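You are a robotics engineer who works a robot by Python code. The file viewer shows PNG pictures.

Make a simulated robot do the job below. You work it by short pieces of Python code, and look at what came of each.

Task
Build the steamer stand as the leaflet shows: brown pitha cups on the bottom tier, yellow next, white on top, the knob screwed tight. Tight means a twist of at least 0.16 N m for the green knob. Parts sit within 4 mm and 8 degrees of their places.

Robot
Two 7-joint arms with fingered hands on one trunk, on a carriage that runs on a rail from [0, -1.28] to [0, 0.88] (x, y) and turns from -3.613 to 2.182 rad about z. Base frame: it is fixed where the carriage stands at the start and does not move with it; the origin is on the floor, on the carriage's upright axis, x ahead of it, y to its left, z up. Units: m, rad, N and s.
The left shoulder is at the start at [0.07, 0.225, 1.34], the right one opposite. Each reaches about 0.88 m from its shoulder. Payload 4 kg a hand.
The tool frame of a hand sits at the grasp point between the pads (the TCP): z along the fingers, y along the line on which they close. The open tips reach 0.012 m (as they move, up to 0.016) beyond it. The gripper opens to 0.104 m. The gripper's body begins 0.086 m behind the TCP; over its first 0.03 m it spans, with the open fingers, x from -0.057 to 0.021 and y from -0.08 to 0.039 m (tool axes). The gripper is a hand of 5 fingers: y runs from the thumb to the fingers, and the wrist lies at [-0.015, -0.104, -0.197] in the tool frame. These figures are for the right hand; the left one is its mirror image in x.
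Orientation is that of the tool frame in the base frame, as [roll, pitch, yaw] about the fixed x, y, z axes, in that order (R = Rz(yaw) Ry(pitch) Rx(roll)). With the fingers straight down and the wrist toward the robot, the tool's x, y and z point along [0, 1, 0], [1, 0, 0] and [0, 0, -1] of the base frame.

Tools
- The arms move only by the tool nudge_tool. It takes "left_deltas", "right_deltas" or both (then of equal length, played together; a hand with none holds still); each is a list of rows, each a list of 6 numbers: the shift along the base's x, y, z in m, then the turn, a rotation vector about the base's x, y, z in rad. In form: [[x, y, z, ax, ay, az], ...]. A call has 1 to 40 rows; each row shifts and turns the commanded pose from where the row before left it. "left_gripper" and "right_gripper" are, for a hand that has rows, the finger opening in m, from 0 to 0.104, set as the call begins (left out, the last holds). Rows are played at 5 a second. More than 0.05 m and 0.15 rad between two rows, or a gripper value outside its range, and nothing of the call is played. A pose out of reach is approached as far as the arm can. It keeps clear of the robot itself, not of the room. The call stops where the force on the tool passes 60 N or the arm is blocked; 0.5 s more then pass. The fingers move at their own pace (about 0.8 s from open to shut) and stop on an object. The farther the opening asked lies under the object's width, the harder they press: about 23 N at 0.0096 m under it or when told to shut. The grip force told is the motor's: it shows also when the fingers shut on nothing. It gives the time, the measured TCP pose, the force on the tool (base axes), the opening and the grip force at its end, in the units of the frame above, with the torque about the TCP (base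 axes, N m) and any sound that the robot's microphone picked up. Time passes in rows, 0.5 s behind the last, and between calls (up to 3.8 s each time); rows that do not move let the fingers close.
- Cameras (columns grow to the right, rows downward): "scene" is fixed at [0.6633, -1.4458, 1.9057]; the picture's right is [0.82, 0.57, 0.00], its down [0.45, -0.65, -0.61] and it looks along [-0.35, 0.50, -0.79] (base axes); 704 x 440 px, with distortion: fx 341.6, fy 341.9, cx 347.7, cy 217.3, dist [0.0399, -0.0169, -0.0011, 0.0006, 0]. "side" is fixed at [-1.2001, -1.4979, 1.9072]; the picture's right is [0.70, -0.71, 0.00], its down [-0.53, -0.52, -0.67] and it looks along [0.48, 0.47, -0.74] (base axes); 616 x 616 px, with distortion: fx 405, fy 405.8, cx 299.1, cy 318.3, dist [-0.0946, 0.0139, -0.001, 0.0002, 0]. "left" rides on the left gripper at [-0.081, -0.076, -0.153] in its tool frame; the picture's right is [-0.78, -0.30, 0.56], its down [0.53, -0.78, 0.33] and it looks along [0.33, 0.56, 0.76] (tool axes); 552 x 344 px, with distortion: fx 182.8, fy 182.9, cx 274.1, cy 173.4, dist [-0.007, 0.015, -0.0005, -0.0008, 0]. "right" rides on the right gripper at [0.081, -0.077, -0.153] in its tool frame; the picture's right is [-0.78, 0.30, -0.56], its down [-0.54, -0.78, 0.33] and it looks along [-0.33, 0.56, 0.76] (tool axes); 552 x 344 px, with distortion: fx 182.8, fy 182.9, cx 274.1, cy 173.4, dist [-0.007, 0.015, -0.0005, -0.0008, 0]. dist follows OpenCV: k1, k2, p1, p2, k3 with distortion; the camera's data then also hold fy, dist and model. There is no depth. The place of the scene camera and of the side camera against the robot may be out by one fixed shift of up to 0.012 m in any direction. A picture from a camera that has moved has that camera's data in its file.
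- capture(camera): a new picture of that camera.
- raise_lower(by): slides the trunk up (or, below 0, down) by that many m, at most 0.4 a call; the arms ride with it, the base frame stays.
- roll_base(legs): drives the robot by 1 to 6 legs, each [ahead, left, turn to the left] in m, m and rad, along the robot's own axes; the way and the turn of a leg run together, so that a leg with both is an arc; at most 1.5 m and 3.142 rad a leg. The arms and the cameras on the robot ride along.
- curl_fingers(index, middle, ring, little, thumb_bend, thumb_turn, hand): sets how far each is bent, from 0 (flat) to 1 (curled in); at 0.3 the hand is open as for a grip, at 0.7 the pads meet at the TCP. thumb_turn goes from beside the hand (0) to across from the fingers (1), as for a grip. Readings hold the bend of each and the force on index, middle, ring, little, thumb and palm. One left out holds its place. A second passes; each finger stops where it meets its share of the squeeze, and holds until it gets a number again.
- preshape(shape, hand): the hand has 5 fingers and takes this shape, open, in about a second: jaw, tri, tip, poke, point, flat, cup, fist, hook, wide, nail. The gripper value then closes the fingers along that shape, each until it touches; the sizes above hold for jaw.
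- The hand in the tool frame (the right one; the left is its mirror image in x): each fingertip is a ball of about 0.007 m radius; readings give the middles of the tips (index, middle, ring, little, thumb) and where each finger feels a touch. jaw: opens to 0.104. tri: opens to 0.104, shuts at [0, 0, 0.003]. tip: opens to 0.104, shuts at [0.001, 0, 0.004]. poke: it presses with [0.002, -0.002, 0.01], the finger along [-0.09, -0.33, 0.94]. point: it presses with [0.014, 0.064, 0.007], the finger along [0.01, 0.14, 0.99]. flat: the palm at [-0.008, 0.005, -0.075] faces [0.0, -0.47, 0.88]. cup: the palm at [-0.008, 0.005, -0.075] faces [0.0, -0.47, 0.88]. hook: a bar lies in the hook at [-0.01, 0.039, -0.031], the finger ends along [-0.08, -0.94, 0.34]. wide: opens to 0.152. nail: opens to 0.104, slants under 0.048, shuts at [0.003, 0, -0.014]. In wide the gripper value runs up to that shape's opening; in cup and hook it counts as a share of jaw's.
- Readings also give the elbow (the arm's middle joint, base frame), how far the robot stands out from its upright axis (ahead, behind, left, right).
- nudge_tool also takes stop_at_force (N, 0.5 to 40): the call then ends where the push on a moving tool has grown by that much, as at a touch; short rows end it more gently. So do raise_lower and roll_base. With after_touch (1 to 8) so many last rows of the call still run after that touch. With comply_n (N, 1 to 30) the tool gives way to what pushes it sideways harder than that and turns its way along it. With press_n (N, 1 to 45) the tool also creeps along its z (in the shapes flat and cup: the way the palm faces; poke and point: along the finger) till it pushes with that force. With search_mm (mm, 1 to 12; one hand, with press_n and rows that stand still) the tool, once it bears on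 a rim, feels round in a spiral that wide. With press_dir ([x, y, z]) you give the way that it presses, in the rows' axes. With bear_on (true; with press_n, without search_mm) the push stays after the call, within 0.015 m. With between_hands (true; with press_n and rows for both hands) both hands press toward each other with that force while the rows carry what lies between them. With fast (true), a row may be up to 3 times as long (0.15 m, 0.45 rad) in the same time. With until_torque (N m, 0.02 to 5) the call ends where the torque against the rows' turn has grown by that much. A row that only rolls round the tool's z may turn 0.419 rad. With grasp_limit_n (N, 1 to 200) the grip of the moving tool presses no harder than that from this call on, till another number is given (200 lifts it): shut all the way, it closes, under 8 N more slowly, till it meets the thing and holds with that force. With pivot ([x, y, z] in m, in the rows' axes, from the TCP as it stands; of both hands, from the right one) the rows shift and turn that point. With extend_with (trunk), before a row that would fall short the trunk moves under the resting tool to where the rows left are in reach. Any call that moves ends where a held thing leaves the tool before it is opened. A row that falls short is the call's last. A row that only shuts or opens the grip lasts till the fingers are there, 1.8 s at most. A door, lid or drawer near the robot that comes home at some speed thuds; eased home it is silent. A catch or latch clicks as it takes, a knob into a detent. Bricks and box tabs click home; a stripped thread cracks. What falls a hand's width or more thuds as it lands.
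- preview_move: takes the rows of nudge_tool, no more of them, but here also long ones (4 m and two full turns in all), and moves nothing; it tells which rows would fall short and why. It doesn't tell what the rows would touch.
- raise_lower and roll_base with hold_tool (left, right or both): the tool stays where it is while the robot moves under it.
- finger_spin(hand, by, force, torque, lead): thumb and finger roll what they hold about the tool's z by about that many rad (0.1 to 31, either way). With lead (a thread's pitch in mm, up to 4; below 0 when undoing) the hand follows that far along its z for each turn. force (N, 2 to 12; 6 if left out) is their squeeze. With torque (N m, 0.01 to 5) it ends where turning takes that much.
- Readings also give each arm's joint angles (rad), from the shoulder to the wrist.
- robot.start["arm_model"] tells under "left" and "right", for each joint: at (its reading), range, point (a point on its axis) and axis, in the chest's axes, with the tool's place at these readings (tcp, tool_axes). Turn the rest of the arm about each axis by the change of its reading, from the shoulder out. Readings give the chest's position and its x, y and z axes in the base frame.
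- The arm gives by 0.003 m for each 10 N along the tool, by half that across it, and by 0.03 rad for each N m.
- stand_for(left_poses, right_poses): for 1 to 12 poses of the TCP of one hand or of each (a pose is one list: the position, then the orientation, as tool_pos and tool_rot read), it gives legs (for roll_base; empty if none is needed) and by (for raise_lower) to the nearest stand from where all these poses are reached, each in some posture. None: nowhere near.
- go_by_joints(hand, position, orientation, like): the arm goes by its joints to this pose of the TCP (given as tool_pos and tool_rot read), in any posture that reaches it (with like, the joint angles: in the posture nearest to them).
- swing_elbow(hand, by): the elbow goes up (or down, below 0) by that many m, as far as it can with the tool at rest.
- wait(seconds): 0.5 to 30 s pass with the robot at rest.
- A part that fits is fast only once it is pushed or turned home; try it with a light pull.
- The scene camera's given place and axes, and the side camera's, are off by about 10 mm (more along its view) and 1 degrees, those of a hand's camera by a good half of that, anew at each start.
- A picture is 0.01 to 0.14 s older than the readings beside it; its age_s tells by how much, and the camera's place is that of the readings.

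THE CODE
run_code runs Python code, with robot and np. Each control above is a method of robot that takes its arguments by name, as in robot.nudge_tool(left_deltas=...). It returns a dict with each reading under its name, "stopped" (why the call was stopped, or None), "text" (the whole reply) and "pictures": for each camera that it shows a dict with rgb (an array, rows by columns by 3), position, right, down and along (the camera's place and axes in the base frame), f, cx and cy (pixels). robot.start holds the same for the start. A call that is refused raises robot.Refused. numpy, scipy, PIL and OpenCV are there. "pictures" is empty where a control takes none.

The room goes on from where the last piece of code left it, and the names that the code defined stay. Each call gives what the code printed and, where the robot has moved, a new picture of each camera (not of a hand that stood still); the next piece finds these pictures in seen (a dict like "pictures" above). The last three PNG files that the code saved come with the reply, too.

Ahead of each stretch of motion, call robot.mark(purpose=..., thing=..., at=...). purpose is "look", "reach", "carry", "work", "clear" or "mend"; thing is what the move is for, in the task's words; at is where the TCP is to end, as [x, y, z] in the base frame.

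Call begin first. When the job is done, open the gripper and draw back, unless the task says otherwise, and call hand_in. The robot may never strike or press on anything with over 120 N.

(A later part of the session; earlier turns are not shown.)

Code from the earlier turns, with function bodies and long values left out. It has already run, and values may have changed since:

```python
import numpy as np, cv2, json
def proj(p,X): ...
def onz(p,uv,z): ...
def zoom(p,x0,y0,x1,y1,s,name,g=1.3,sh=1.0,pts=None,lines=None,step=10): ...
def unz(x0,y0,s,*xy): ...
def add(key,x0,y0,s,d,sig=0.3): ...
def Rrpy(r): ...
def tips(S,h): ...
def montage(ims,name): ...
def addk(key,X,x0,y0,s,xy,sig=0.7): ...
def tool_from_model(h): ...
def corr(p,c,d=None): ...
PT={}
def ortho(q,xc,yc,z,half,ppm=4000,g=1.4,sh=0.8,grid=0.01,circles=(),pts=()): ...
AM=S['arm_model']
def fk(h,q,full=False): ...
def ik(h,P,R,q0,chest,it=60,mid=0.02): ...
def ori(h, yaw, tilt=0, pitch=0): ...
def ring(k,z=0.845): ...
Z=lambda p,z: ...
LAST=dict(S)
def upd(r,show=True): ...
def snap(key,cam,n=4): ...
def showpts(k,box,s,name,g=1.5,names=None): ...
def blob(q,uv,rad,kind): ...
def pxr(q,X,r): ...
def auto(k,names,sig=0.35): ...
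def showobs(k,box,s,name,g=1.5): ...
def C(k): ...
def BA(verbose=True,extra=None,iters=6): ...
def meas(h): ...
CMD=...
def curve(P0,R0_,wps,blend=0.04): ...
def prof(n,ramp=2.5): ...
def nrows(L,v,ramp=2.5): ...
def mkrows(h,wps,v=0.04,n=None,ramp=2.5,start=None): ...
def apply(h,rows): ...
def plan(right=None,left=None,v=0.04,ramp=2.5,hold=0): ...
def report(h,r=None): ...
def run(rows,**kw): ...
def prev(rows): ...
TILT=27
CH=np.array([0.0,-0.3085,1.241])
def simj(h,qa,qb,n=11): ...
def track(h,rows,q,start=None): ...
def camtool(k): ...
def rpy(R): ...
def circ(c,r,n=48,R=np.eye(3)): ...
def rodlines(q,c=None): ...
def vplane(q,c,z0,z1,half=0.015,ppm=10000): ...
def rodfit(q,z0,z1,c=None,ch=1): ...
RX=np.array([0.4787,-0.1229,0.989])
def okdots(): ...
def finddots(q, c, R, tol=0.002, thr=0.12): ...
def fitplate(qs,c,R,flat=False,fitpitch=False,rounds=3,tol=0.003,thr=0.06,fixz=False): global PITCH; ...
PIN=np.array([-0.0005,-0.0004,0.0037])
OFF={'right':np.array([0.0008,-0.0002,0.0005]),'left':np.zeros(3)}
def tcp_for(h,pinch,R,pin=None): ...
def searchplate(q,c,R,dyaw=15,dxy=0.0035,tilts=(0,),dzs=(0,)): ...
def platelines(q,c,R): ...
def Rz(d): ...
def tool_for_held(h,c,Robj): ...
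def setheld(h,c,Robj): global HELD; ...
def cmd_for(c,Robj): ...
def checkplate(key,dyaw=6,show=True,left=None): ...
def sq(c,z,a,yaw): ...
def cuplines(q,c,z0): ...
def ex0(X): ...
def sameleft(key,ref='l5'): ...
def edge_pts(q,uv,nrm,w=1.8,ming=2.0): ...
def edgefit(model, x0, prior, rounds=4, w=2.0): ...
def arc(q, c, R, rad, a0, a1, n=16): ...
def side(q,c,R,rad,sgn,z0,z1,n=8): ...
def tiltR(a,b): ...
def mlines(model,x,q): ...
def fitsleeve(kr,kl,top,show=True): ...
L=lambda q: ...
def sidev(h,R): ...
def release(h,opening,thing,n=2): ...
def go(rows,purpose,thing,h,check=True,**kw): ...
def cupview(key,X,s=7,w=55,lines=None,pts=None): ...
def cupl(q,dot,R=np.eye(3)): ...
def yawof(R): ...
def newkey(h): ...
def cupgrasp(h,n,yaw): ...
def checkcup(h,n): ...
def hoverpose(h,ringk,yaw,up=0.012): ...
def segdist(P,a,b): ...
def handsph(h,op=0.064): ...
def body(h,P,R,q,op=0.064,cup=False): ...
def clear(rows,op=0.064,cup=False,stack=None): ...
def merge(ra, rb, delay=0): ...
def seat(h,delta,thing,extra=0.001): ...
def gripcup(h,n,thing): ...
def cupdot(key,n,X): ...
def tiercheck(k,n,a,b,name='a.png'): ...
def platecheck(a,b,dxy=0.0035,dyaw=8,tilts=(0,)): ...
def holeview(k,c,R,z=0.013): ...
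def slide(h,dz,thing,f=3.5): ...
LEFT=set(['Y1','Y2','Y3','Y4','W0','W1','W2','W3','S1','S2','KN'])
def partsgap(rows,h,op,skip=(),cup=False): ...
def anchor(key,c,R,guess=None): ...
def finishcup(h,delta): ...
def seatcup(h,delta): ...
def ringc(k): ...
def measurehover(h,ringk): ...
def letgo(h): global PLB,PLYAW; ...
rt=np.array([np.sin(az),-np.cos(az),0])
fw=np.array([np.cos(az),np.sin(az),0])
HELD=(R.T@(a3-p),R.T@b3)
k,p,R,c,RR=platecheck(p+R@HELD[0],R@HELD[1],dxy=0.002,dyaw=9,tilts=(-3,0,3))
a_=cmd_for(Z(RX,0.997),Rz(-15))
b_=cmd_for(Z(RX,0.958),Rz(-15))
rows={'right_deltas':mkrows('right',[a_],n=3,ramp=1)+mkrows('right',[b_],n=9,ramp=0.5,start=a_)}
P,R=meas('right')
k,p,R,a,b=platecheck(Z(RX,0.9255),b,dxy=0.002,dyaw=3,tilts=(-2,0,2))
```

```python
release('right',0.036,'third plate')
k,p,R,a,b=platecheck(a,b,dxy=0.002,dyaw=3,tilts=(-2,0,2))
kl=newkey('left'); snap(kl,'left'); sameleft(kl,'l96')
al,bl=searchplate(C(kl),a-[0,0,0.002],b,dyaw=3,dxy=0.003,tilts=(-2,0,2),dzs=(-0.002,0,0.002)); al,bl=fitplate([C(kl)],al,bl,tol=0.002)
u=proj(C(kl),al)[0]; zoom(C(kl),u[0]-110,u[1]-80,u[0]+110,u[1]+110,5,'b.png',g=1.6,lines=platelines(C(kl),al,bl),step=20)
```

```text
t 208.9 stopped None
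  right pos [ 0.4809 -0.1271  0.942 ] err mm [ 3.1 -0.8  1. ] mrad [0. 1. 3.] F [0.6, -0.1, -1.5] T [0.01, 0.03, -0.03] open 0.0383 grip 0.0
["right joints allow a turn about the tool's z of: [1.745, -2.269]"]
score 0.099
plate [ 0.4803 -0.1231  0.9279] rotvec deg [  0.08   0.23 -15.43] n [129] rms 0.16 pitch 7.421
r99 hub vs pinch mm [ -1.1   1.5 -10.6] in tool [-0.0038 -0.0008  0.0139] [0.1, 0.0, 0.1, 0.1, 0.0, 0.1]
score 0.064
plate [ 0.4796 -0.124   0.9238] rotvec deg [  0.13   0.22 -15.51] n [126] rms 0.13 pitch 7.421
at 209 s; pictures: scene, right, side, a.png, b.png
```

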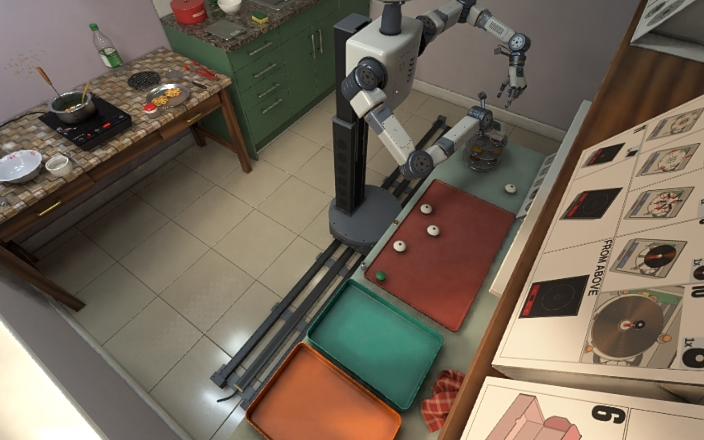

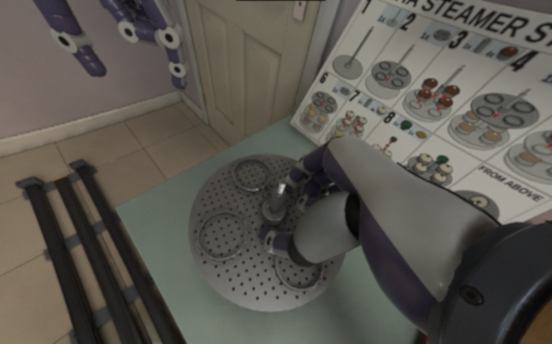

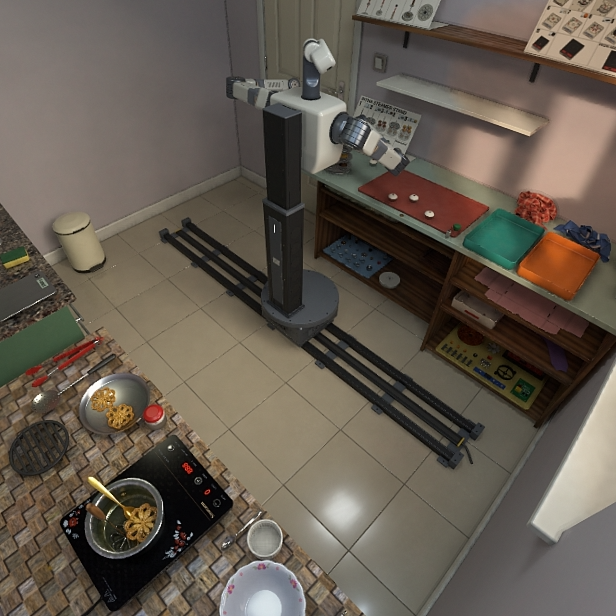

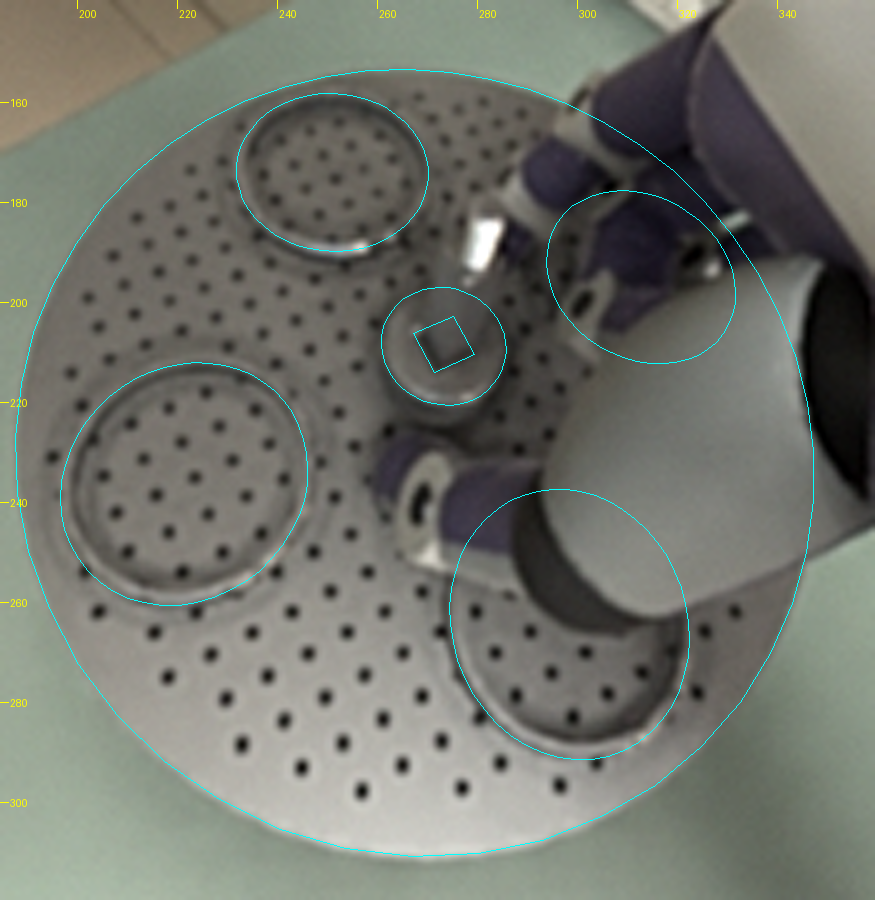

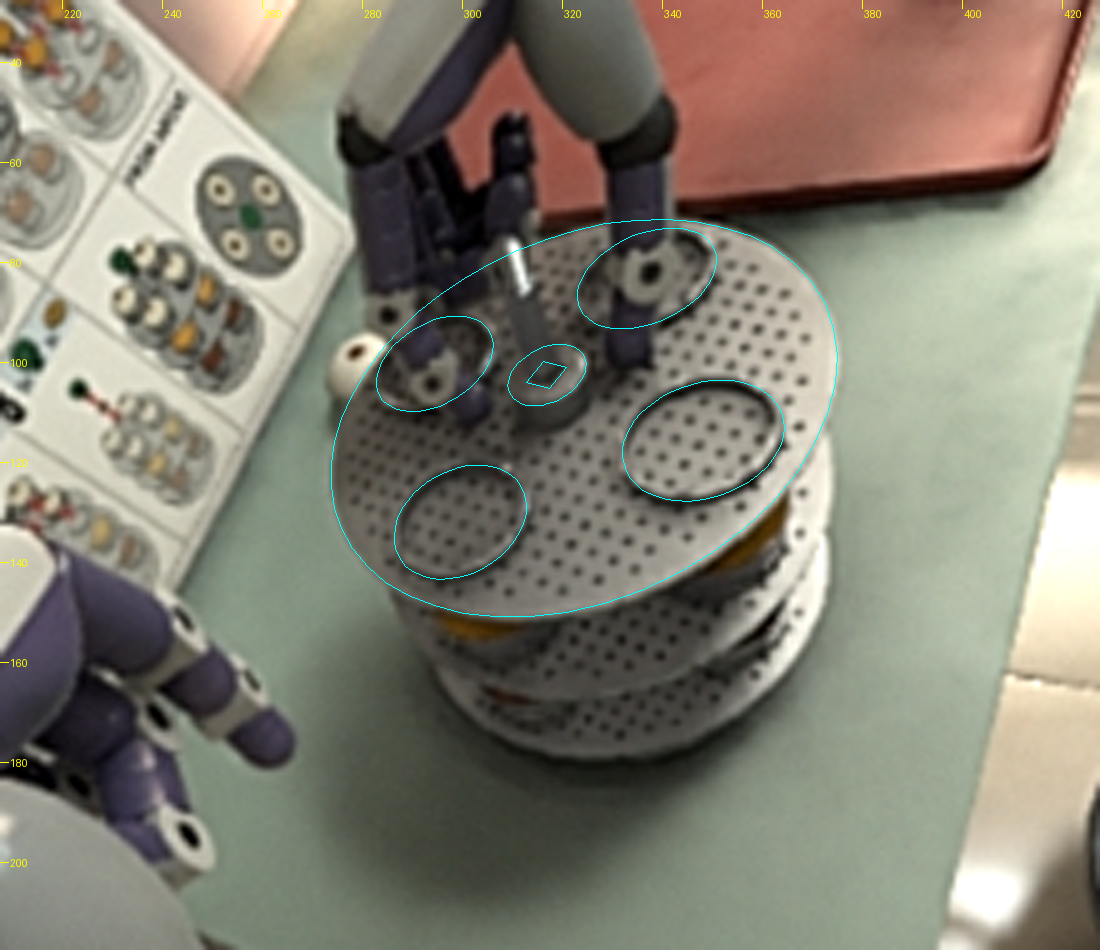

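```python
PLC=np.array([0.4797,-0.1235,0.926]); PLB=Rz(-15.45); PLYAW=-15.45
q0=np.array(LAST['right_joint angles']); print(q0.round(2), np.array(AM['right']['range']).round(2).tolist())
for yw in (-60,-45,-30,-20,-10,0,10):
    R=ori('right',yw,TILT); P=tcp_for('right',PT['S2']-[0,0,0.011],R)
    q,e,er,m,el=ik('right',P,R,q0,CH,it=100); print(yw,q.round(2),round(e,4),round(er,3),'margin',round(m,2),el.round(2))
for k in ['r11','r12','r63','r64','l85','l86','r93']:
    q=C(k); print(k,q['position'].round(3),proj(q,PT['S2']).round(0),proj(q,PT['KN']).round(0),proj(q,PT['WA']).round(0))
montage([ortho(C(k),0.39,-0.90,0.804,0.08,3500) for k in ['r11','r12','r63']],'a.png')
montage([ortho(C(k),0.3464,-0.657,0.7985,0.03,8000) for k in ['r11','r12','r63','r64']],'b.png')
```

```text
[ 0.93  0.17 -1.23  1.68  0.73 -1.03  1.  ] [[-1.15, 2.97], [-0.4, 2.57], [-2.57, 2.57], [0.03, 2.51], [-2.86, 2.86], [-2.01, 2.01], [-3.0, 3.0]]
-60 [ 1.21  1.78 -2.14  1.81 -0.24 -0.41  2.78] 0.0 0.0 margin 0.22 [ 0.02 -0.87  1.25]
-45 [ 1.64  1.88 -2.42  1.69  0.13 -0.09  2.09] 0.0 0.0 margin 0.15 [-0.02 -0.86  1.22]
-30 [ 0.83  1.72 -1.83  1.55  0.83  0.28  1.41] 0.0 0.0 margin 0.73 [ 0.04 -0.87  1.26]
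-20 [ 0.39  1.68 -1.44  1.44  0.6   0.45  1.57] 0.0 0.0 margin 0.88 [ 0.07 -0.87  1.26]
-10 [-0.1   1.66 -0.97  1.32  0.43  0.61  1.63] 0.0 0.0 margin 0.91 [ 0.08 -0.87  1.25]
0 [ 0.98  1.58 -1.9   1.17  2.85 -0.79 -1.35] 0.0627 0.358 margin 0.01 [ 0.08 -0.87  1.23]
10 [-0.49  1.29  0.07  1.08  2.45 -1.03 -1.06] 0.0 0.0 margin 0.41 [ 0.04 -0.86  1.15]
r11 [ 0.387 -0.809  1.04 ] [[344. 389.]] [[349. 282.]] [[ 83. 287.]]
r12 [ 0.386 -0.81   1.   ] [[373. 417.]] [[369. 278.]] [[ 44. 286.]]
r63 [ 0.298 -0.783  1.035] [[318. 192.]] [[290. 151.]] [[ 95. 316.]]
r64 [ 0.294 -0.781  0.996] [[329. 173.]] [[295. 130.]] [[ 62. 315.]]
l85 [ 0.325 -0.603  0.982] [[412. -15.]] [[344.   7.]] [[357. 199.]]
l86 [ 0.325 -0.603  0.981] [[413. -16.]] [[345.   6.]] [[357. 199.]]
r93 [ 0.559 -0.802  0.989] [[23879. 58014.]] [[678. 976.]] [[-1004466.  1943102.]]
at 209 s; pictures: a.png, b.png
```

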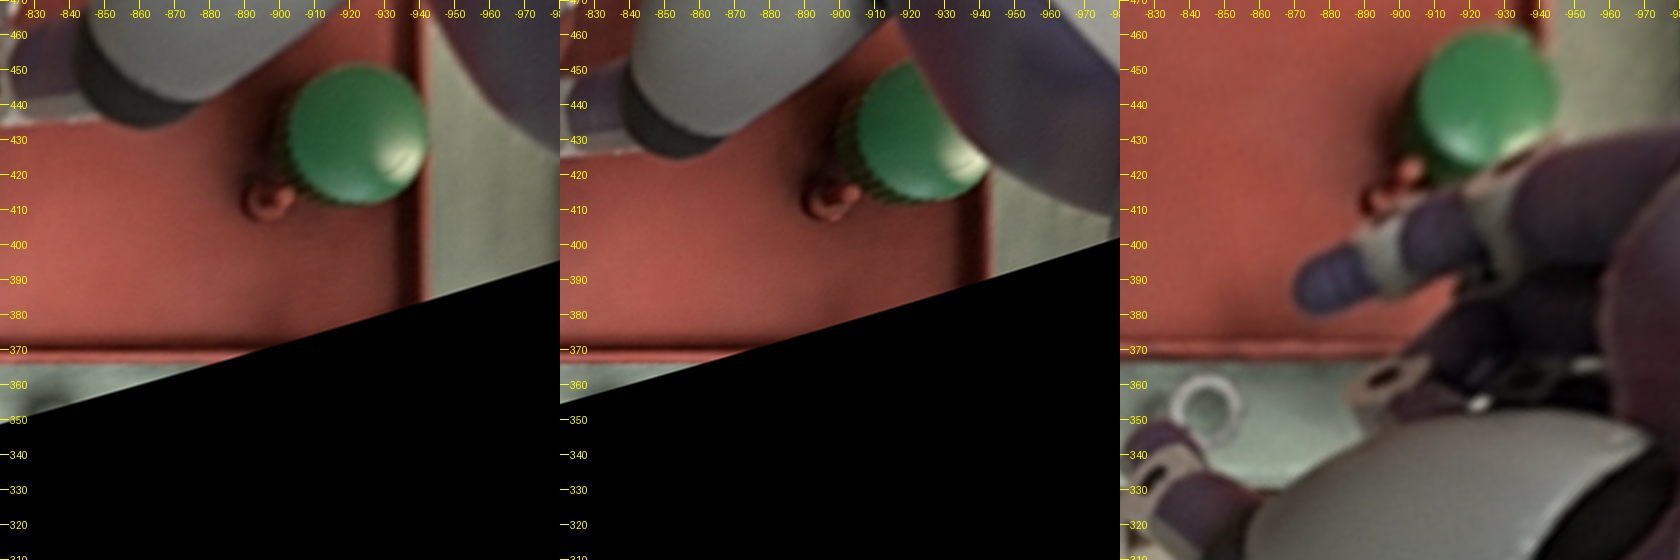

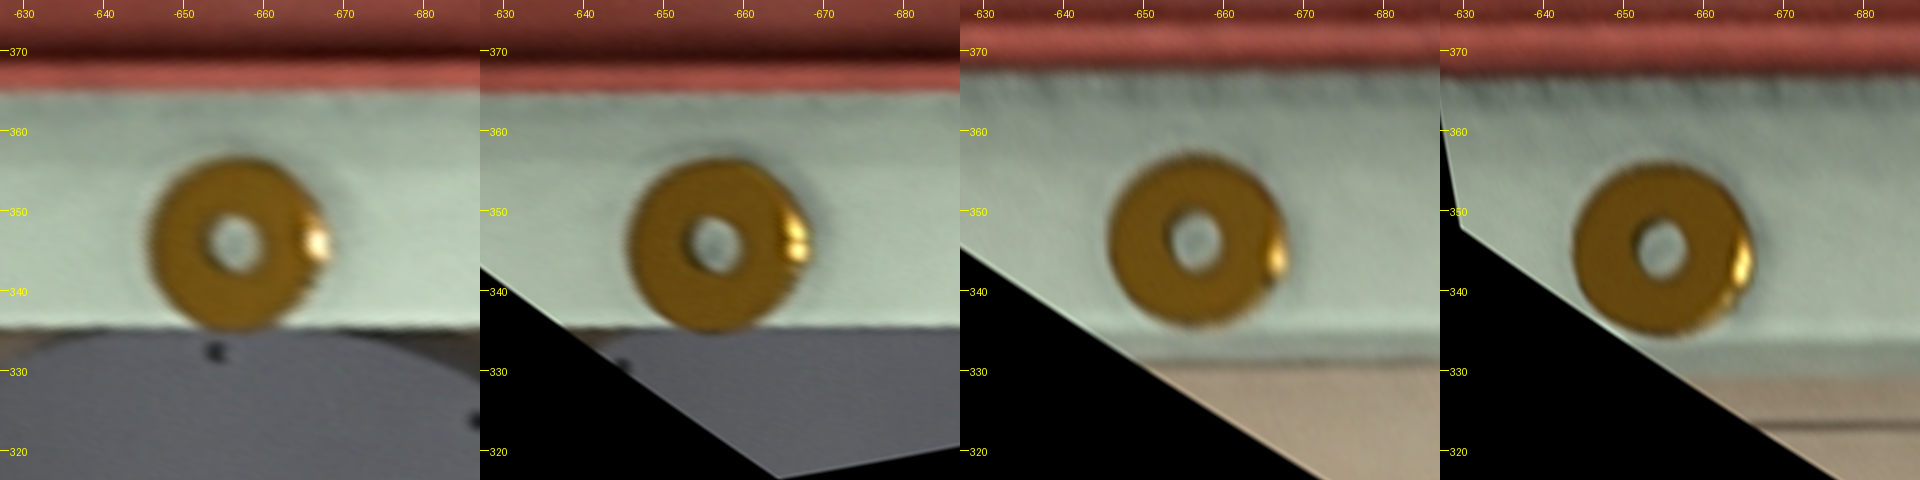

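```python
Rg=ori('right',-25,TILT); Pg=tcp_for('right',PT['S2']-[0,0,0.011],Rg)
P0,R0c=CMD['right']
wps=[(P0+0.03*sidev('right',R0c)+[0,0,0.03],R0c,0.02),(np.array([0.49,-0.30,1.0]),ori('right',18,TILT),0.1),(Pg+[0.0,0.06,0.10],Rg,0.07),(Pg+[0,0,0.04],Rg)]
rows=plan(right=wps,v=0.042); print(len(rows['right_deltas']))
clear(rows,0.036); partsgap(rows,'right',0.036)
print(robot.preview_move(**rows)['text'][:300])
A=handsph('right',0.036); W=Pg+A[:,:3]@Rg.T; i=np.argsort(W[:,2]-A[:,3])[:10]; print(np.c_[W[i],A[i,3]].round(3))
print(LAST['right_elbow'] if 'right_elbow' in LAST else [k for k in LAST])
```

```text
23
  right rod gap 0.01 row 0 part 0 | end gap 0.748 | min joint margin 0.17 end q [ 0.5  1.8 -1.5  1.6  0.6  0.4  1.6] elbow [ 0.04 -0.87  1.29]
  arm-arm gap 0.151 row 0 of 23
  parts gap {'S2': 0.024, 'teal': 0.028}
every row is in reach
right fingertips at the last pose, as now bent (base frame): [[0.378, -0.918, 0.862], [0.339, -0.934, 0.905], [0.328, -0.95, 0.905], [0.322, -0.961, 0.905], [0.332, -0.897, 0.863]]
[[ 0.376 -0.918  0.822  0.008]
 [ 0.331 -0.897  0.823  0.008]
 [ 0.38  -0.928  0.837  0.009]
 [ 0.322 -0.903  0.841  0.011]
 [ 0.354 -0.954  0.844  0.01 ]
 [ 0.339 -0.971  0.845  0.01 ]
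 [ 0.363 -0.94   0.848  0.01 ]
 [ 0.318 -0.964  0.856  0.009]
 [ 0.327 -0.949  0.856  0.009]
 [ 0.381 -0.937  0.858  0.011]]
[0.3441, -0.5733, 1.0422]
at 209 s; pictures: scene, side
```

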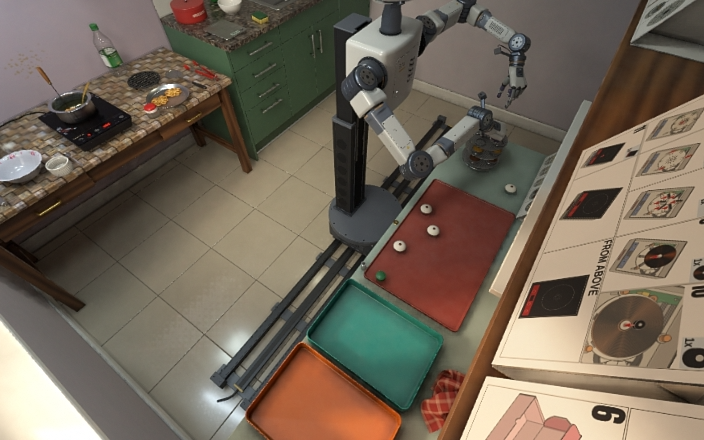

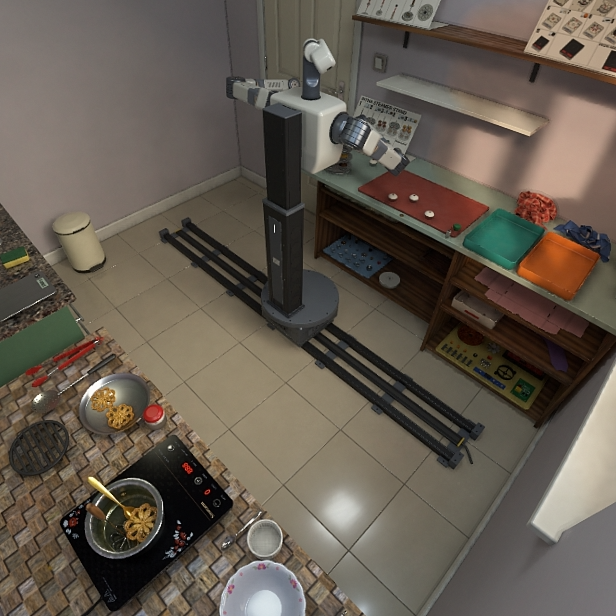

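```python
for tl in (27,20,15,10):
  for yw in (-35,-25,-15):
    R=ori('right',yw,tl); P=tcp_for('right',PT['S2']-[0,0,0.011],R); W=P+A[:,:3]@R.T
    d=np.hypot(np.maximum(W[:,1]+0.99,0),np.maximum(W[:,2]-0.852,0))-A[:,3]
    q,e,er,m,el=ik('right',P,R,np.array([0.5,1.8,-1.5,1.6,0.6,0.4,1.6]),CH,it=60)
    R2=ori('right',28,tl); q2,e2,er2,m2,el2=ik('right',tcp_for('right',Z(RX,0.963),R2),R2,q0,CH,it=60)
    print(tl,yw,'teal',d.min().round(3),W[d.argmin()].round(3),'q',q.round(1),round(m,2),el.round(2),'| place',round(m2,2),el2.round(2))
montage([ortho(C('sc4'),0.42,-0.97,z,0.15,1800,grid=0.05) for z in (0.80,0.85)]+[ortho(C('si3'),0.42,-0.97,z,0.15,1800,grid=0.05) for z in (0.85,)],'a.png')
```

```text
27 -35 teal 0.013 [ 0.329 -0.967  0.845] q [ 0.5  1.7 -1.6  1.6  1.3  0.3  1.1] 0.84 [ 0.05 -0.87  1.27] | place 0.57 [ 0.37 -0.57  1.08]
27 -25 teal 0.009 [ 0.339 -0.971  0.845] q [ 0.4  1.7 -1.4  1.5  0.8  0.4  1.4] 0.87 [ 0.06 -0.87  1.26] | place 0.57 [ 0.37 -0.57  1.08]
27 -15 teal 0.008 [ 0.351 -0.972  0.845] q [ 0.3  1.7 -1.3  1.4  0.5  0.5  1.6] 0.9 [ 0.07 -0.87  1.25] | place 0.57 [ 0.37 -0.57  1.08]
20 -35 teal 0.015 [ 0.331 -0.965  0.853] q [ 1.4  1.8 -2.2  1.7  0.7 -0.1  1.4] 0.34 [ 0.01 -0.87  1.24] | place 0.53 [ 0.38 -0.56  1.1 ]
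20 -25 teal 0.012 [ 0.341 -0.968  0.853] q [ 0.5  1.7 -1.5  1.6  0.9  0.2  1.3] 0.84 [ 0.06 -0.87  1.27] | place 0.53 [ 0.38 -0.56  1.1 ]
20 -15 teal 0.011 [ 0.351 -0.969  0.853] q [ 0.3  1.7 -1.3  1.5  0.5  0.4  1.5] 0.86 [ 0.07 -0.87  1.27] | place 0.53 [ 0.38 -0.56  1.1 ]
15 -35 teal 0.018 [ 0.332 -0.962  0.858] q [ 1.2  1.8 -2.1  1.7  0.3 -0.2  1.8] 0.51 [ 0.02 -0.87  1.25] | place 0.5 [ 0.38 -0.55  1.11]
15 -25 teal 0.015 [ 0.342 -0.965  0.858] q [ 0.8  1.7 -1.7  1.6  0.9  0.1  1.1] 0.82 [ 0.04 -0.87  1.27] | place 0.5 [ 0.38 -0.55  1.11]
15 -15 teal 0.015 [ 0.352 -0.966  0.858] q [ 0.3  1.7 -1.3  1.6  0.5  0.2  1.5] 0.84 [ 0.06 -0.87  1.27] | place 0.5 [ 0.38 -0.55  1.11]
10 -35 teal 0.022 [ 0.334 -0.96   0.862] q [ 1.   1.8 -1.8  1.8  0.3 -0.3  1.8] 0.73 [ 0.03 -0.87  1.26] | place 0.46 [ 0.39 -0.53  1.13]
10 -25 teal 0.02 [ 0.343 -0.962  0.862] q [ 0.9  1.8 -1.8  1.7  0.5 -0.1  1.5] 0.76 [ 0.03 -0.87  1.26] | place 0.46 [ 0.39 -0.53  1.13]
10 -15 teal 0.019 [ 0.353 -0.963  0.862] q [ 0.4  1.7 -1.4  1.6  0.6  0.1  1.4] 0.83 [ 0.06 -0.87  1.28] | place 0.46 [ 0.39 -0.53  1.13]
at 209 s; pictures: a.png
```

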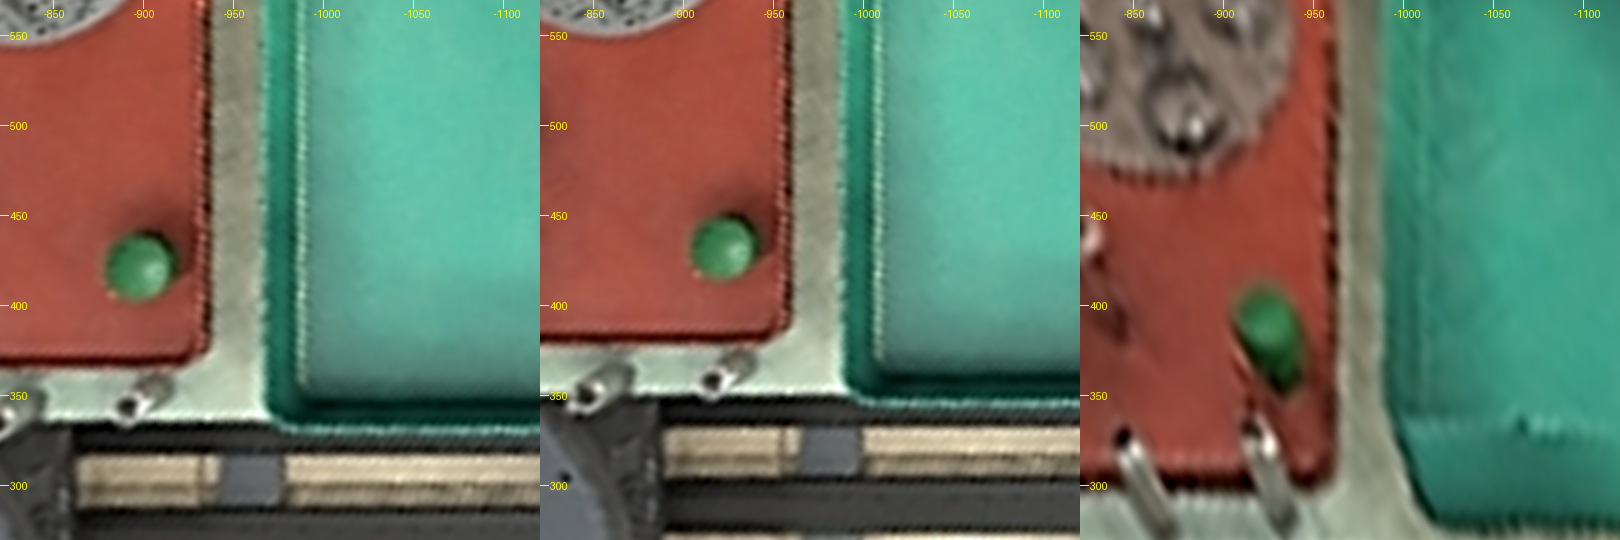

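```python
TS=15
Rg=ori('right',-25,TS); Pg=tcp_for('right',PT['S2']-[0,0,0.011],Rg)
wps=[(P0+0.03*sidev('right',R0c)+[0,0,0.03],R0c,0.02),(np.array([0.49,-0.30,1.0]),ori('right',18,24),0.1),(Pg+[0.0,0.06,0.10],Rg,0.07),(Pg+[0,0,0.035],Rg)]
rows=plan(right=wps,v=0.042); clear(rows,0.036); partsgap(rows,'right',0.036)
r=go(rows,'reach','third sleeve','right')
k=newkey('right'); snap(k,'right'); print(k,LAST['right_joint angles'],LAST['right_elbow'])
q=C(k); u=proj(q,PT['S2'])[0]
zoom(q,u[0]-30,u[1]-30,u[0]+30,u[1]+40,12,'a.png',g=1.8,lines=[proj(q,circ(PT['S2'],0.0093)),proj(q,circ(PT['S2'],0.0059)),proj(q,circ(Z(PT['S2'],0.799),0.0093))])
u=proj(q,PT['KN'])[0]; zoom(q,u[0]-40,u[1]-35,u[0]+40,u[1]+45,10,'b.png',g=1.8)
```

```text
right rod gap 0.01 row 0 part 0 | end gap 0.709 | min joint margin 0.14 end q [ 0.6  1.8 -1.5  1.7  0.6  0.1  1.5] elbow [ 0.04 -0.87  1.3 ]
  arm-arm gap 0.151 row 0 of 23
  parts gap {'S2': 0.019}
t 213.9 stopped None
  right pos [ 0.3549 -0.9094  0.8616] err mm [ 1.9 -1.   0.5] mrad [ 2. -4. -1.] F [0.5, 0.0, 0.2] T [0.0, 0.0, 0.0] open 0.0383 grip 0.1
["right joints allow a turn about the tool's z of: [2.967, -6.283]"]
r101 [0.522, 1.827, -1.442, 1.703, 0.677, 0.066, 1.435] [0.0405, -0.8682, 1.2963]
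at 214 s; pictures: scene, right, side, a.png, b.png
```

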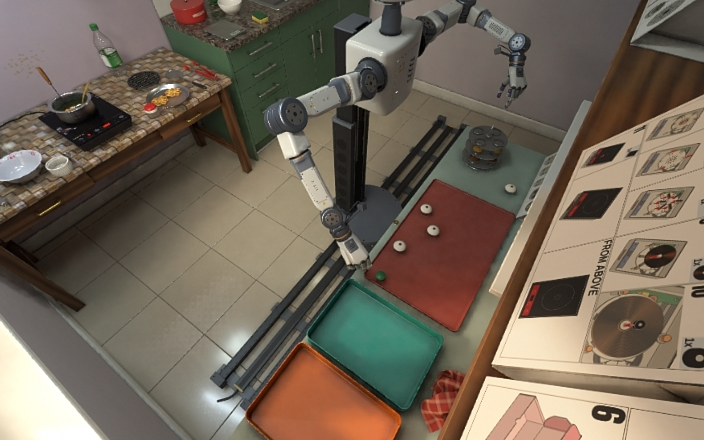

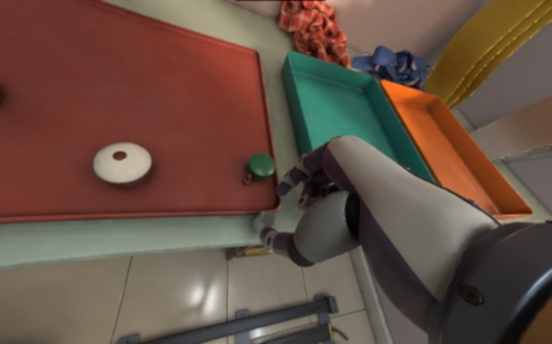

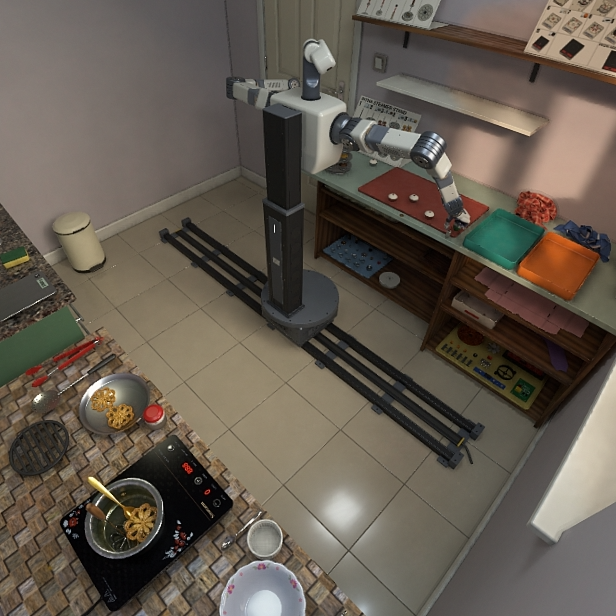

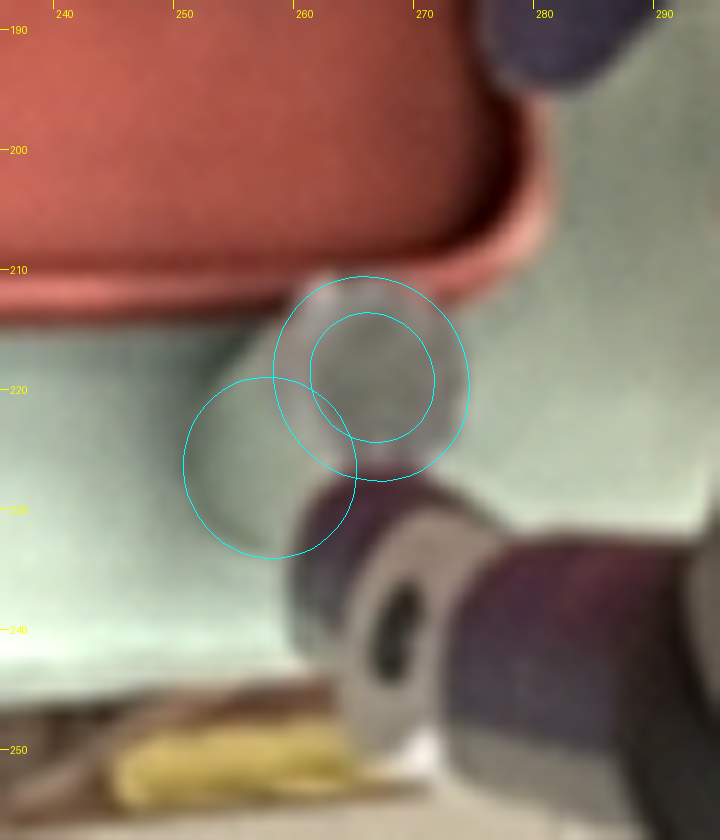

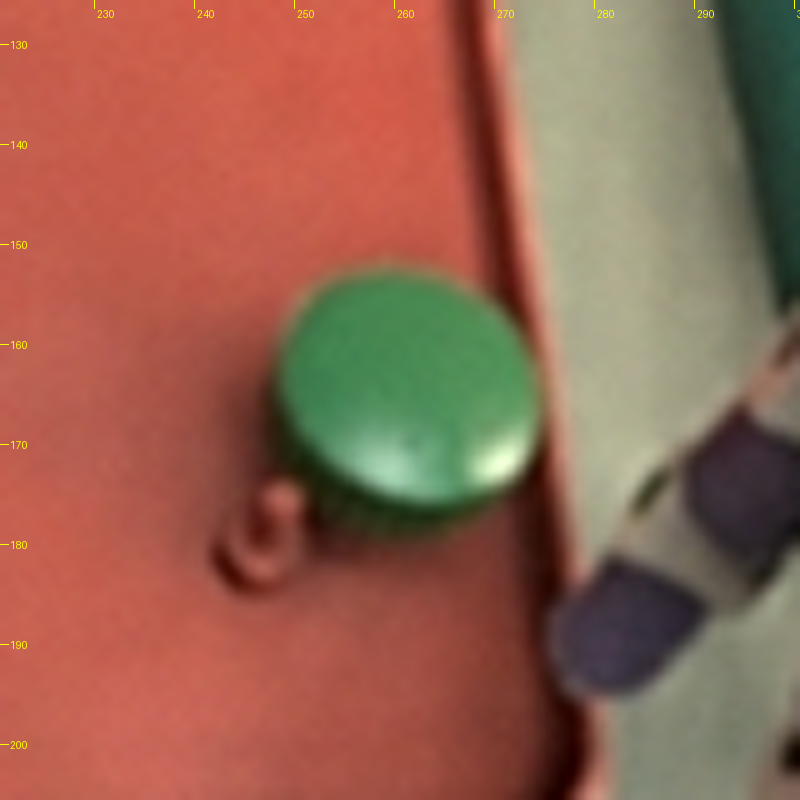

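```python
p,R=camtool(k); top=onz(q,np.array([266.2,218.6]),0.8346)[0]; d=top-[0,0,0.011]-(p+R@PIN); print(top,d)
rows=plan(right=[(CMD['right'][0]+d,Rg)],v=0.02,ramp=1); print(len(rows['right_deltas']))
r=go(rows,'reach','third sleeve','right',check=False)
k=newkey('right'); snap(k,'right'); q=C(k); p,R=camtool(k); print(k,LAST['right_finger forces'],R.T@(top-p))
u=proj(q,top)[0]
zoom(q,u[0]-30,u[1]-35,u[0]+30,u[1]+40,12,'a.png',g=1.8,lines=[proj(q,circ(top,0.0093)),proj(q,circ(top,0.0059)),proj(q,circ(Z(top,0.799),0.0093))],pts=proj(q,np.array([p+R@PIN+[0,0,0.011]])))
u=proj(q,PT['KN'])[0]; zoom(q,u[0]-40,u[1]-35,u[0]+40,u[1]+45,10,'b.png',g=1.8)
```

```text
[ 0.35370362 -0.90718531  0.8346    ] [-0.00307818  0.00280694 -0.03247044]
2
t 214.8 stopped None
  right pos [ 0.3523 -0.9048  0.8297] err mm [2.4 0.8 1. ] mrad [ 1. -4. -1.] F [-0.1, -0.5, 0.3] T [0.01, 0.0, -0.02] open 0.0383 grip 0.0
["right joints allow a turn about the tool's z of: [3.316, -6.283]"]
r102 [0.1, 0.0, 0.0, 0.0, 0.0, 0.1] [ 0.0008023   0.00174297 -0.00726566]
at 215 s; pictures: scene, right, side, a.png, b.png
```

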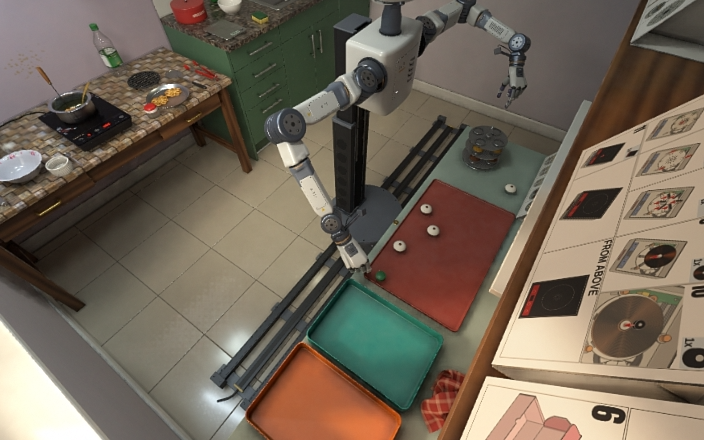

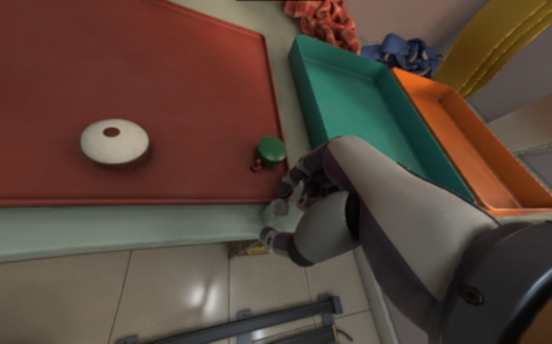

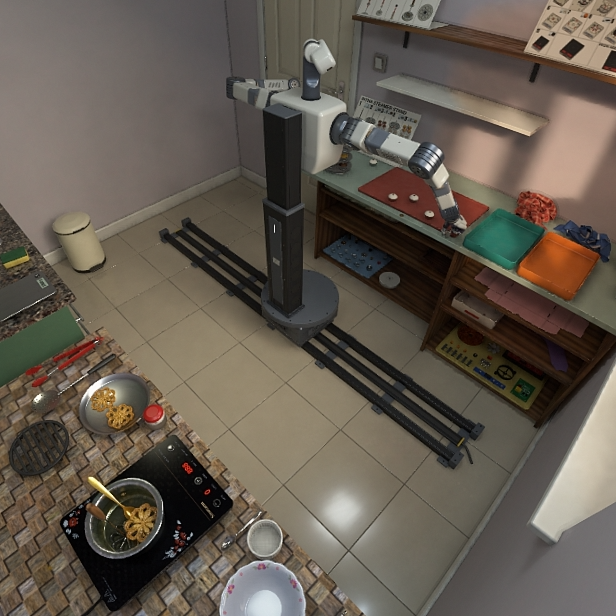

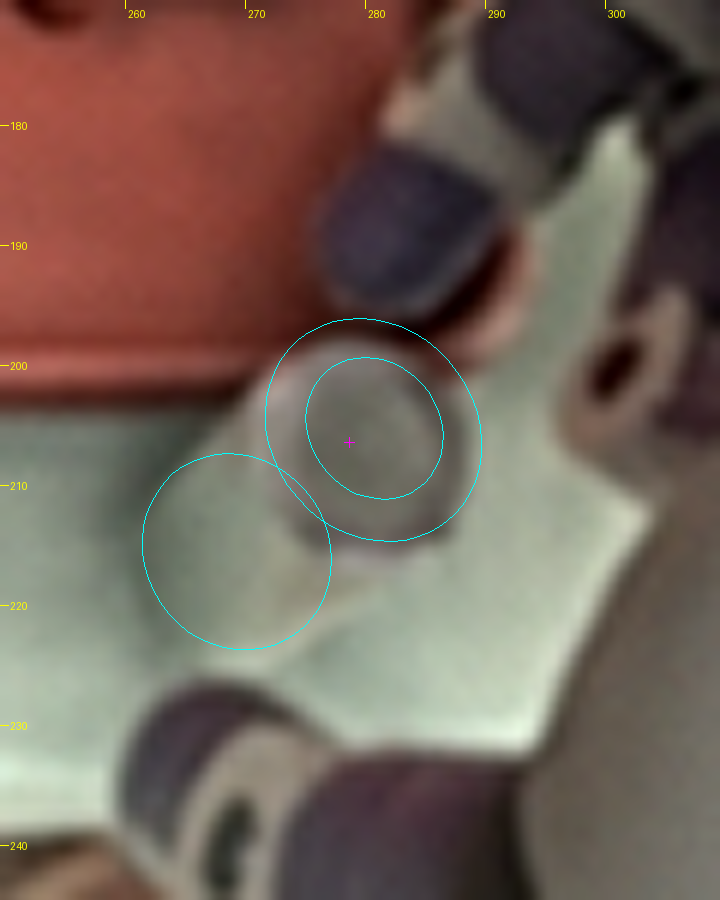

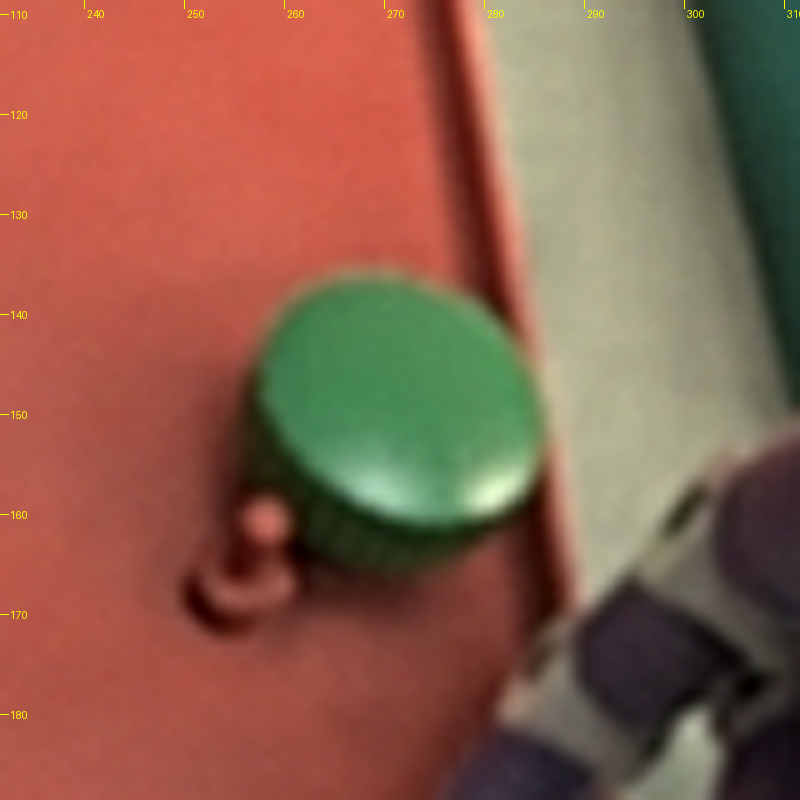

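```python
robot.mark(purpose='reach',thing='third sleeve',at=CMD['right'][0].tolist())
r=run({'right_deltas':[[0.]*6]*2},right_gripper=0.010); print(LAST['right_finger forces'])
k=newkey('right'); snap(k,'right'); q=C(k); p,R=camtool(k); u=proj(q,top)[0]
zoom(q,u[0]-30,u[1]-35,u[0]+30,u[1]+40,12,'a.png',g=1.8,lines=[proj(q,circ(p+R@PIN+[0,0,0.011],0.0093)),proj(q,circ(p+R@PIN+[0,0,0.011],0.0059)),proj(q,circ(p+R@PIN-[0,0,0.024],0.0093))])
Rh=ori('right',28,TS); Ph=tcp_for('right',Z(RX,1.024),Rh)-[0.0012,-0.0005,0.001]
P0=CMD['right'][0]
wps=[(P0+[0,0,0.07],Rg,0.04),(np.array([0.44,-0.55,1.02]),ori('right',5,TS),0.12),(Ph+[-0.005,-0.08,0.008],Rh,0.05),(Ph,Rh)]
rows=plan(right=wps,v=0.042); clear(rows,0.02); partsgap(rows,'right',0.02,skip=['S2'])
```

```text
t 216.3 stopped None
  right pos [ 0.3524 -0.905   0.8295] err mm [2.5 0.6 0.8] mrad [-0. -4. -1.] F [-0.3, 0.0, -0.3] T [-0.02, 0.0, -0.04] open 0.0174 grip 17.8
["right joints allow a turn about the tool's z of: [3.316, -6.283]"]
[15.4, 0.1, 0.0, 0.0, 15.4, 0.1]
  right rod gap 0.021 row 22 part 0 | end gap 0.022 | min joint margin 0.01 end q [-1.1  2.6  1.2  1.9  1.  -0.8  1.7] elbow [ 0.34 -0.71  1.36]
  arm-arm gap 0.132 row 23 of 24
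  parts gap {'teal': 0.022}
at 216 s; pictures: scene, right, side, a.png
```

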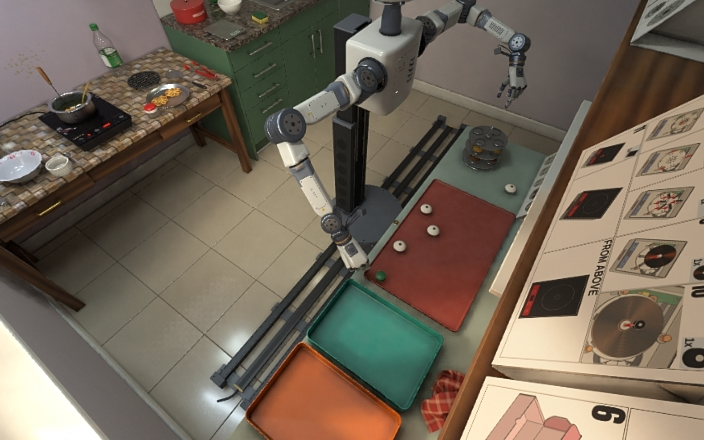

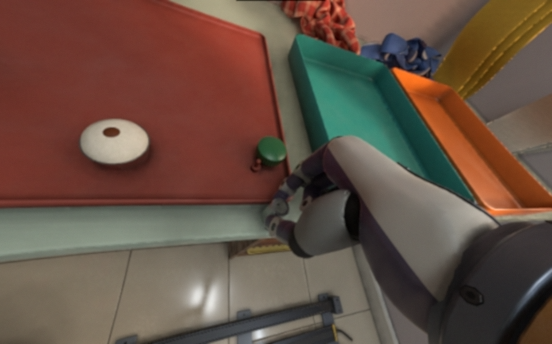

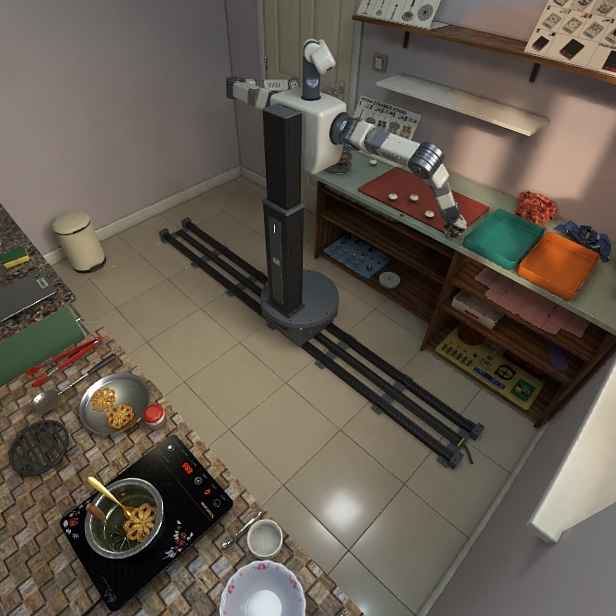

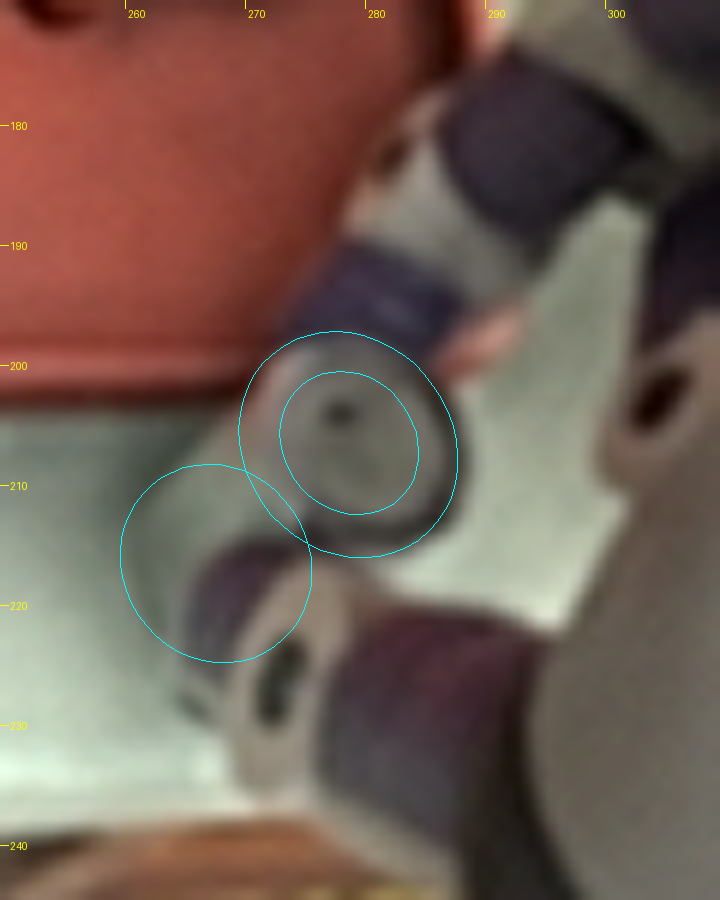

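```python
LEFT.discard('S2')
print(robot.preview_move(**rows))
r=go(rows,'carry','third sleeve','right'); print(LAST['right_joint angles'],LAST['right_elbow'],LAST['right_finger forces'])
kr=newkey('right'); snap(kr,'right'); kl=newkey('left'); snap(kl,'left'); sameleft(kl,'l96')
ar,br=searchplate(C(kr),PLC+[0,0,0.001],PLB,dyaw=3,dxy=0.003,tilts=(-2,0,2)); ar,br=fitplate([C(kr)],ar,br,tol=0.002)
anchor(kl,ar,br,al)
p,R=camtool(kr); top0=p+R@PIN+[0,0,0.011]; print(top0)
print(rodfit(C(kl),0.977,0.987), rodfit(C(kl),0.945,0.97))
st,Rs,H=fitsleeve(kr,kl,top0)
```

```text
{'stopped': None, 'text': 'every row is in reach\nright fingertips at the last pose, as now bent (base frame): [[0.489, -0.114, 1.023], [0.487, -0.146, 1.077], [0.494, -0.163, 1.079], [0.498, -0.174, 1.081], [0.468, -0.13, 1.023]]', 'every row is in reach': '', 'right fingertips at the last pose, as now bent (base frame)': [[0.489, -0.114, 1.023], [0.487, -0.146, 1.077], [0.494, -0.163, 1.079], [0.498, -0.174, 1.081], [0.468, -0.13, 1.023]], 'pictures': {}}
t 222.1 stopped None
  right pos [ 0.478  -0.1224  1.0252] err mm [ 0.4  0.4 -0.3] mrad [-1. -2. -3.] F [-0.1, 0.6, -0.9] T [-0.03, 0.0, -0.05] open 0.0162 grip 15.0
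["right joints allow a turn about the tool's z of: [1.571, -2.443]"]
[1.061, 0.009, -1.129, 1.716, 0.668, -1.454, 1.005] [0.3753, -0.5169, 1.0831] [12.1, 0.1, 0.0, 0.0, 12.0, 0.1]
score 0.1
plate [ 0.4788 -0.1242  0.9259] rotvec deg [  0.03   0.32 -15.3 ] n [152] rms 0.15 pitch 7.421
plate [ 0.4796 -0.124   0.9237] rotvec deg [  0.14   0.26 -15.49] n [153] rms 0.11 pitch 7.421
l105 shift [ 0.1 -0.7 -2.2  0.2 -0.1  3.3]
[ 0.47919548 -0.1217052   1.03191848]
(np.float64(-58.04894359099549), np.float64(0.5012802989473037), np.float64(0.746394619348301), np.float64(1.691045233642878), np.float64(2.3600644234664183)) (np.float64(-58.04894359099549), np.float64(-4.911151595188797), np.float64(4.57092765497888), np.float64(1.0781043132866392), np.float64(2.3859241257758486))
sleeve top [ 0.4819 -0.1219  1.0298] bottom [ 0.478  -0.1201  0.9961] tilt deg [3.1 6.8] ro ri H [0.0092 0.009  0.034 ] err 0.18 [20, 6, 5, 8, 8, 11, 10, 2, 2]
at 222 s; pictures: scene, right, side, a.png
```

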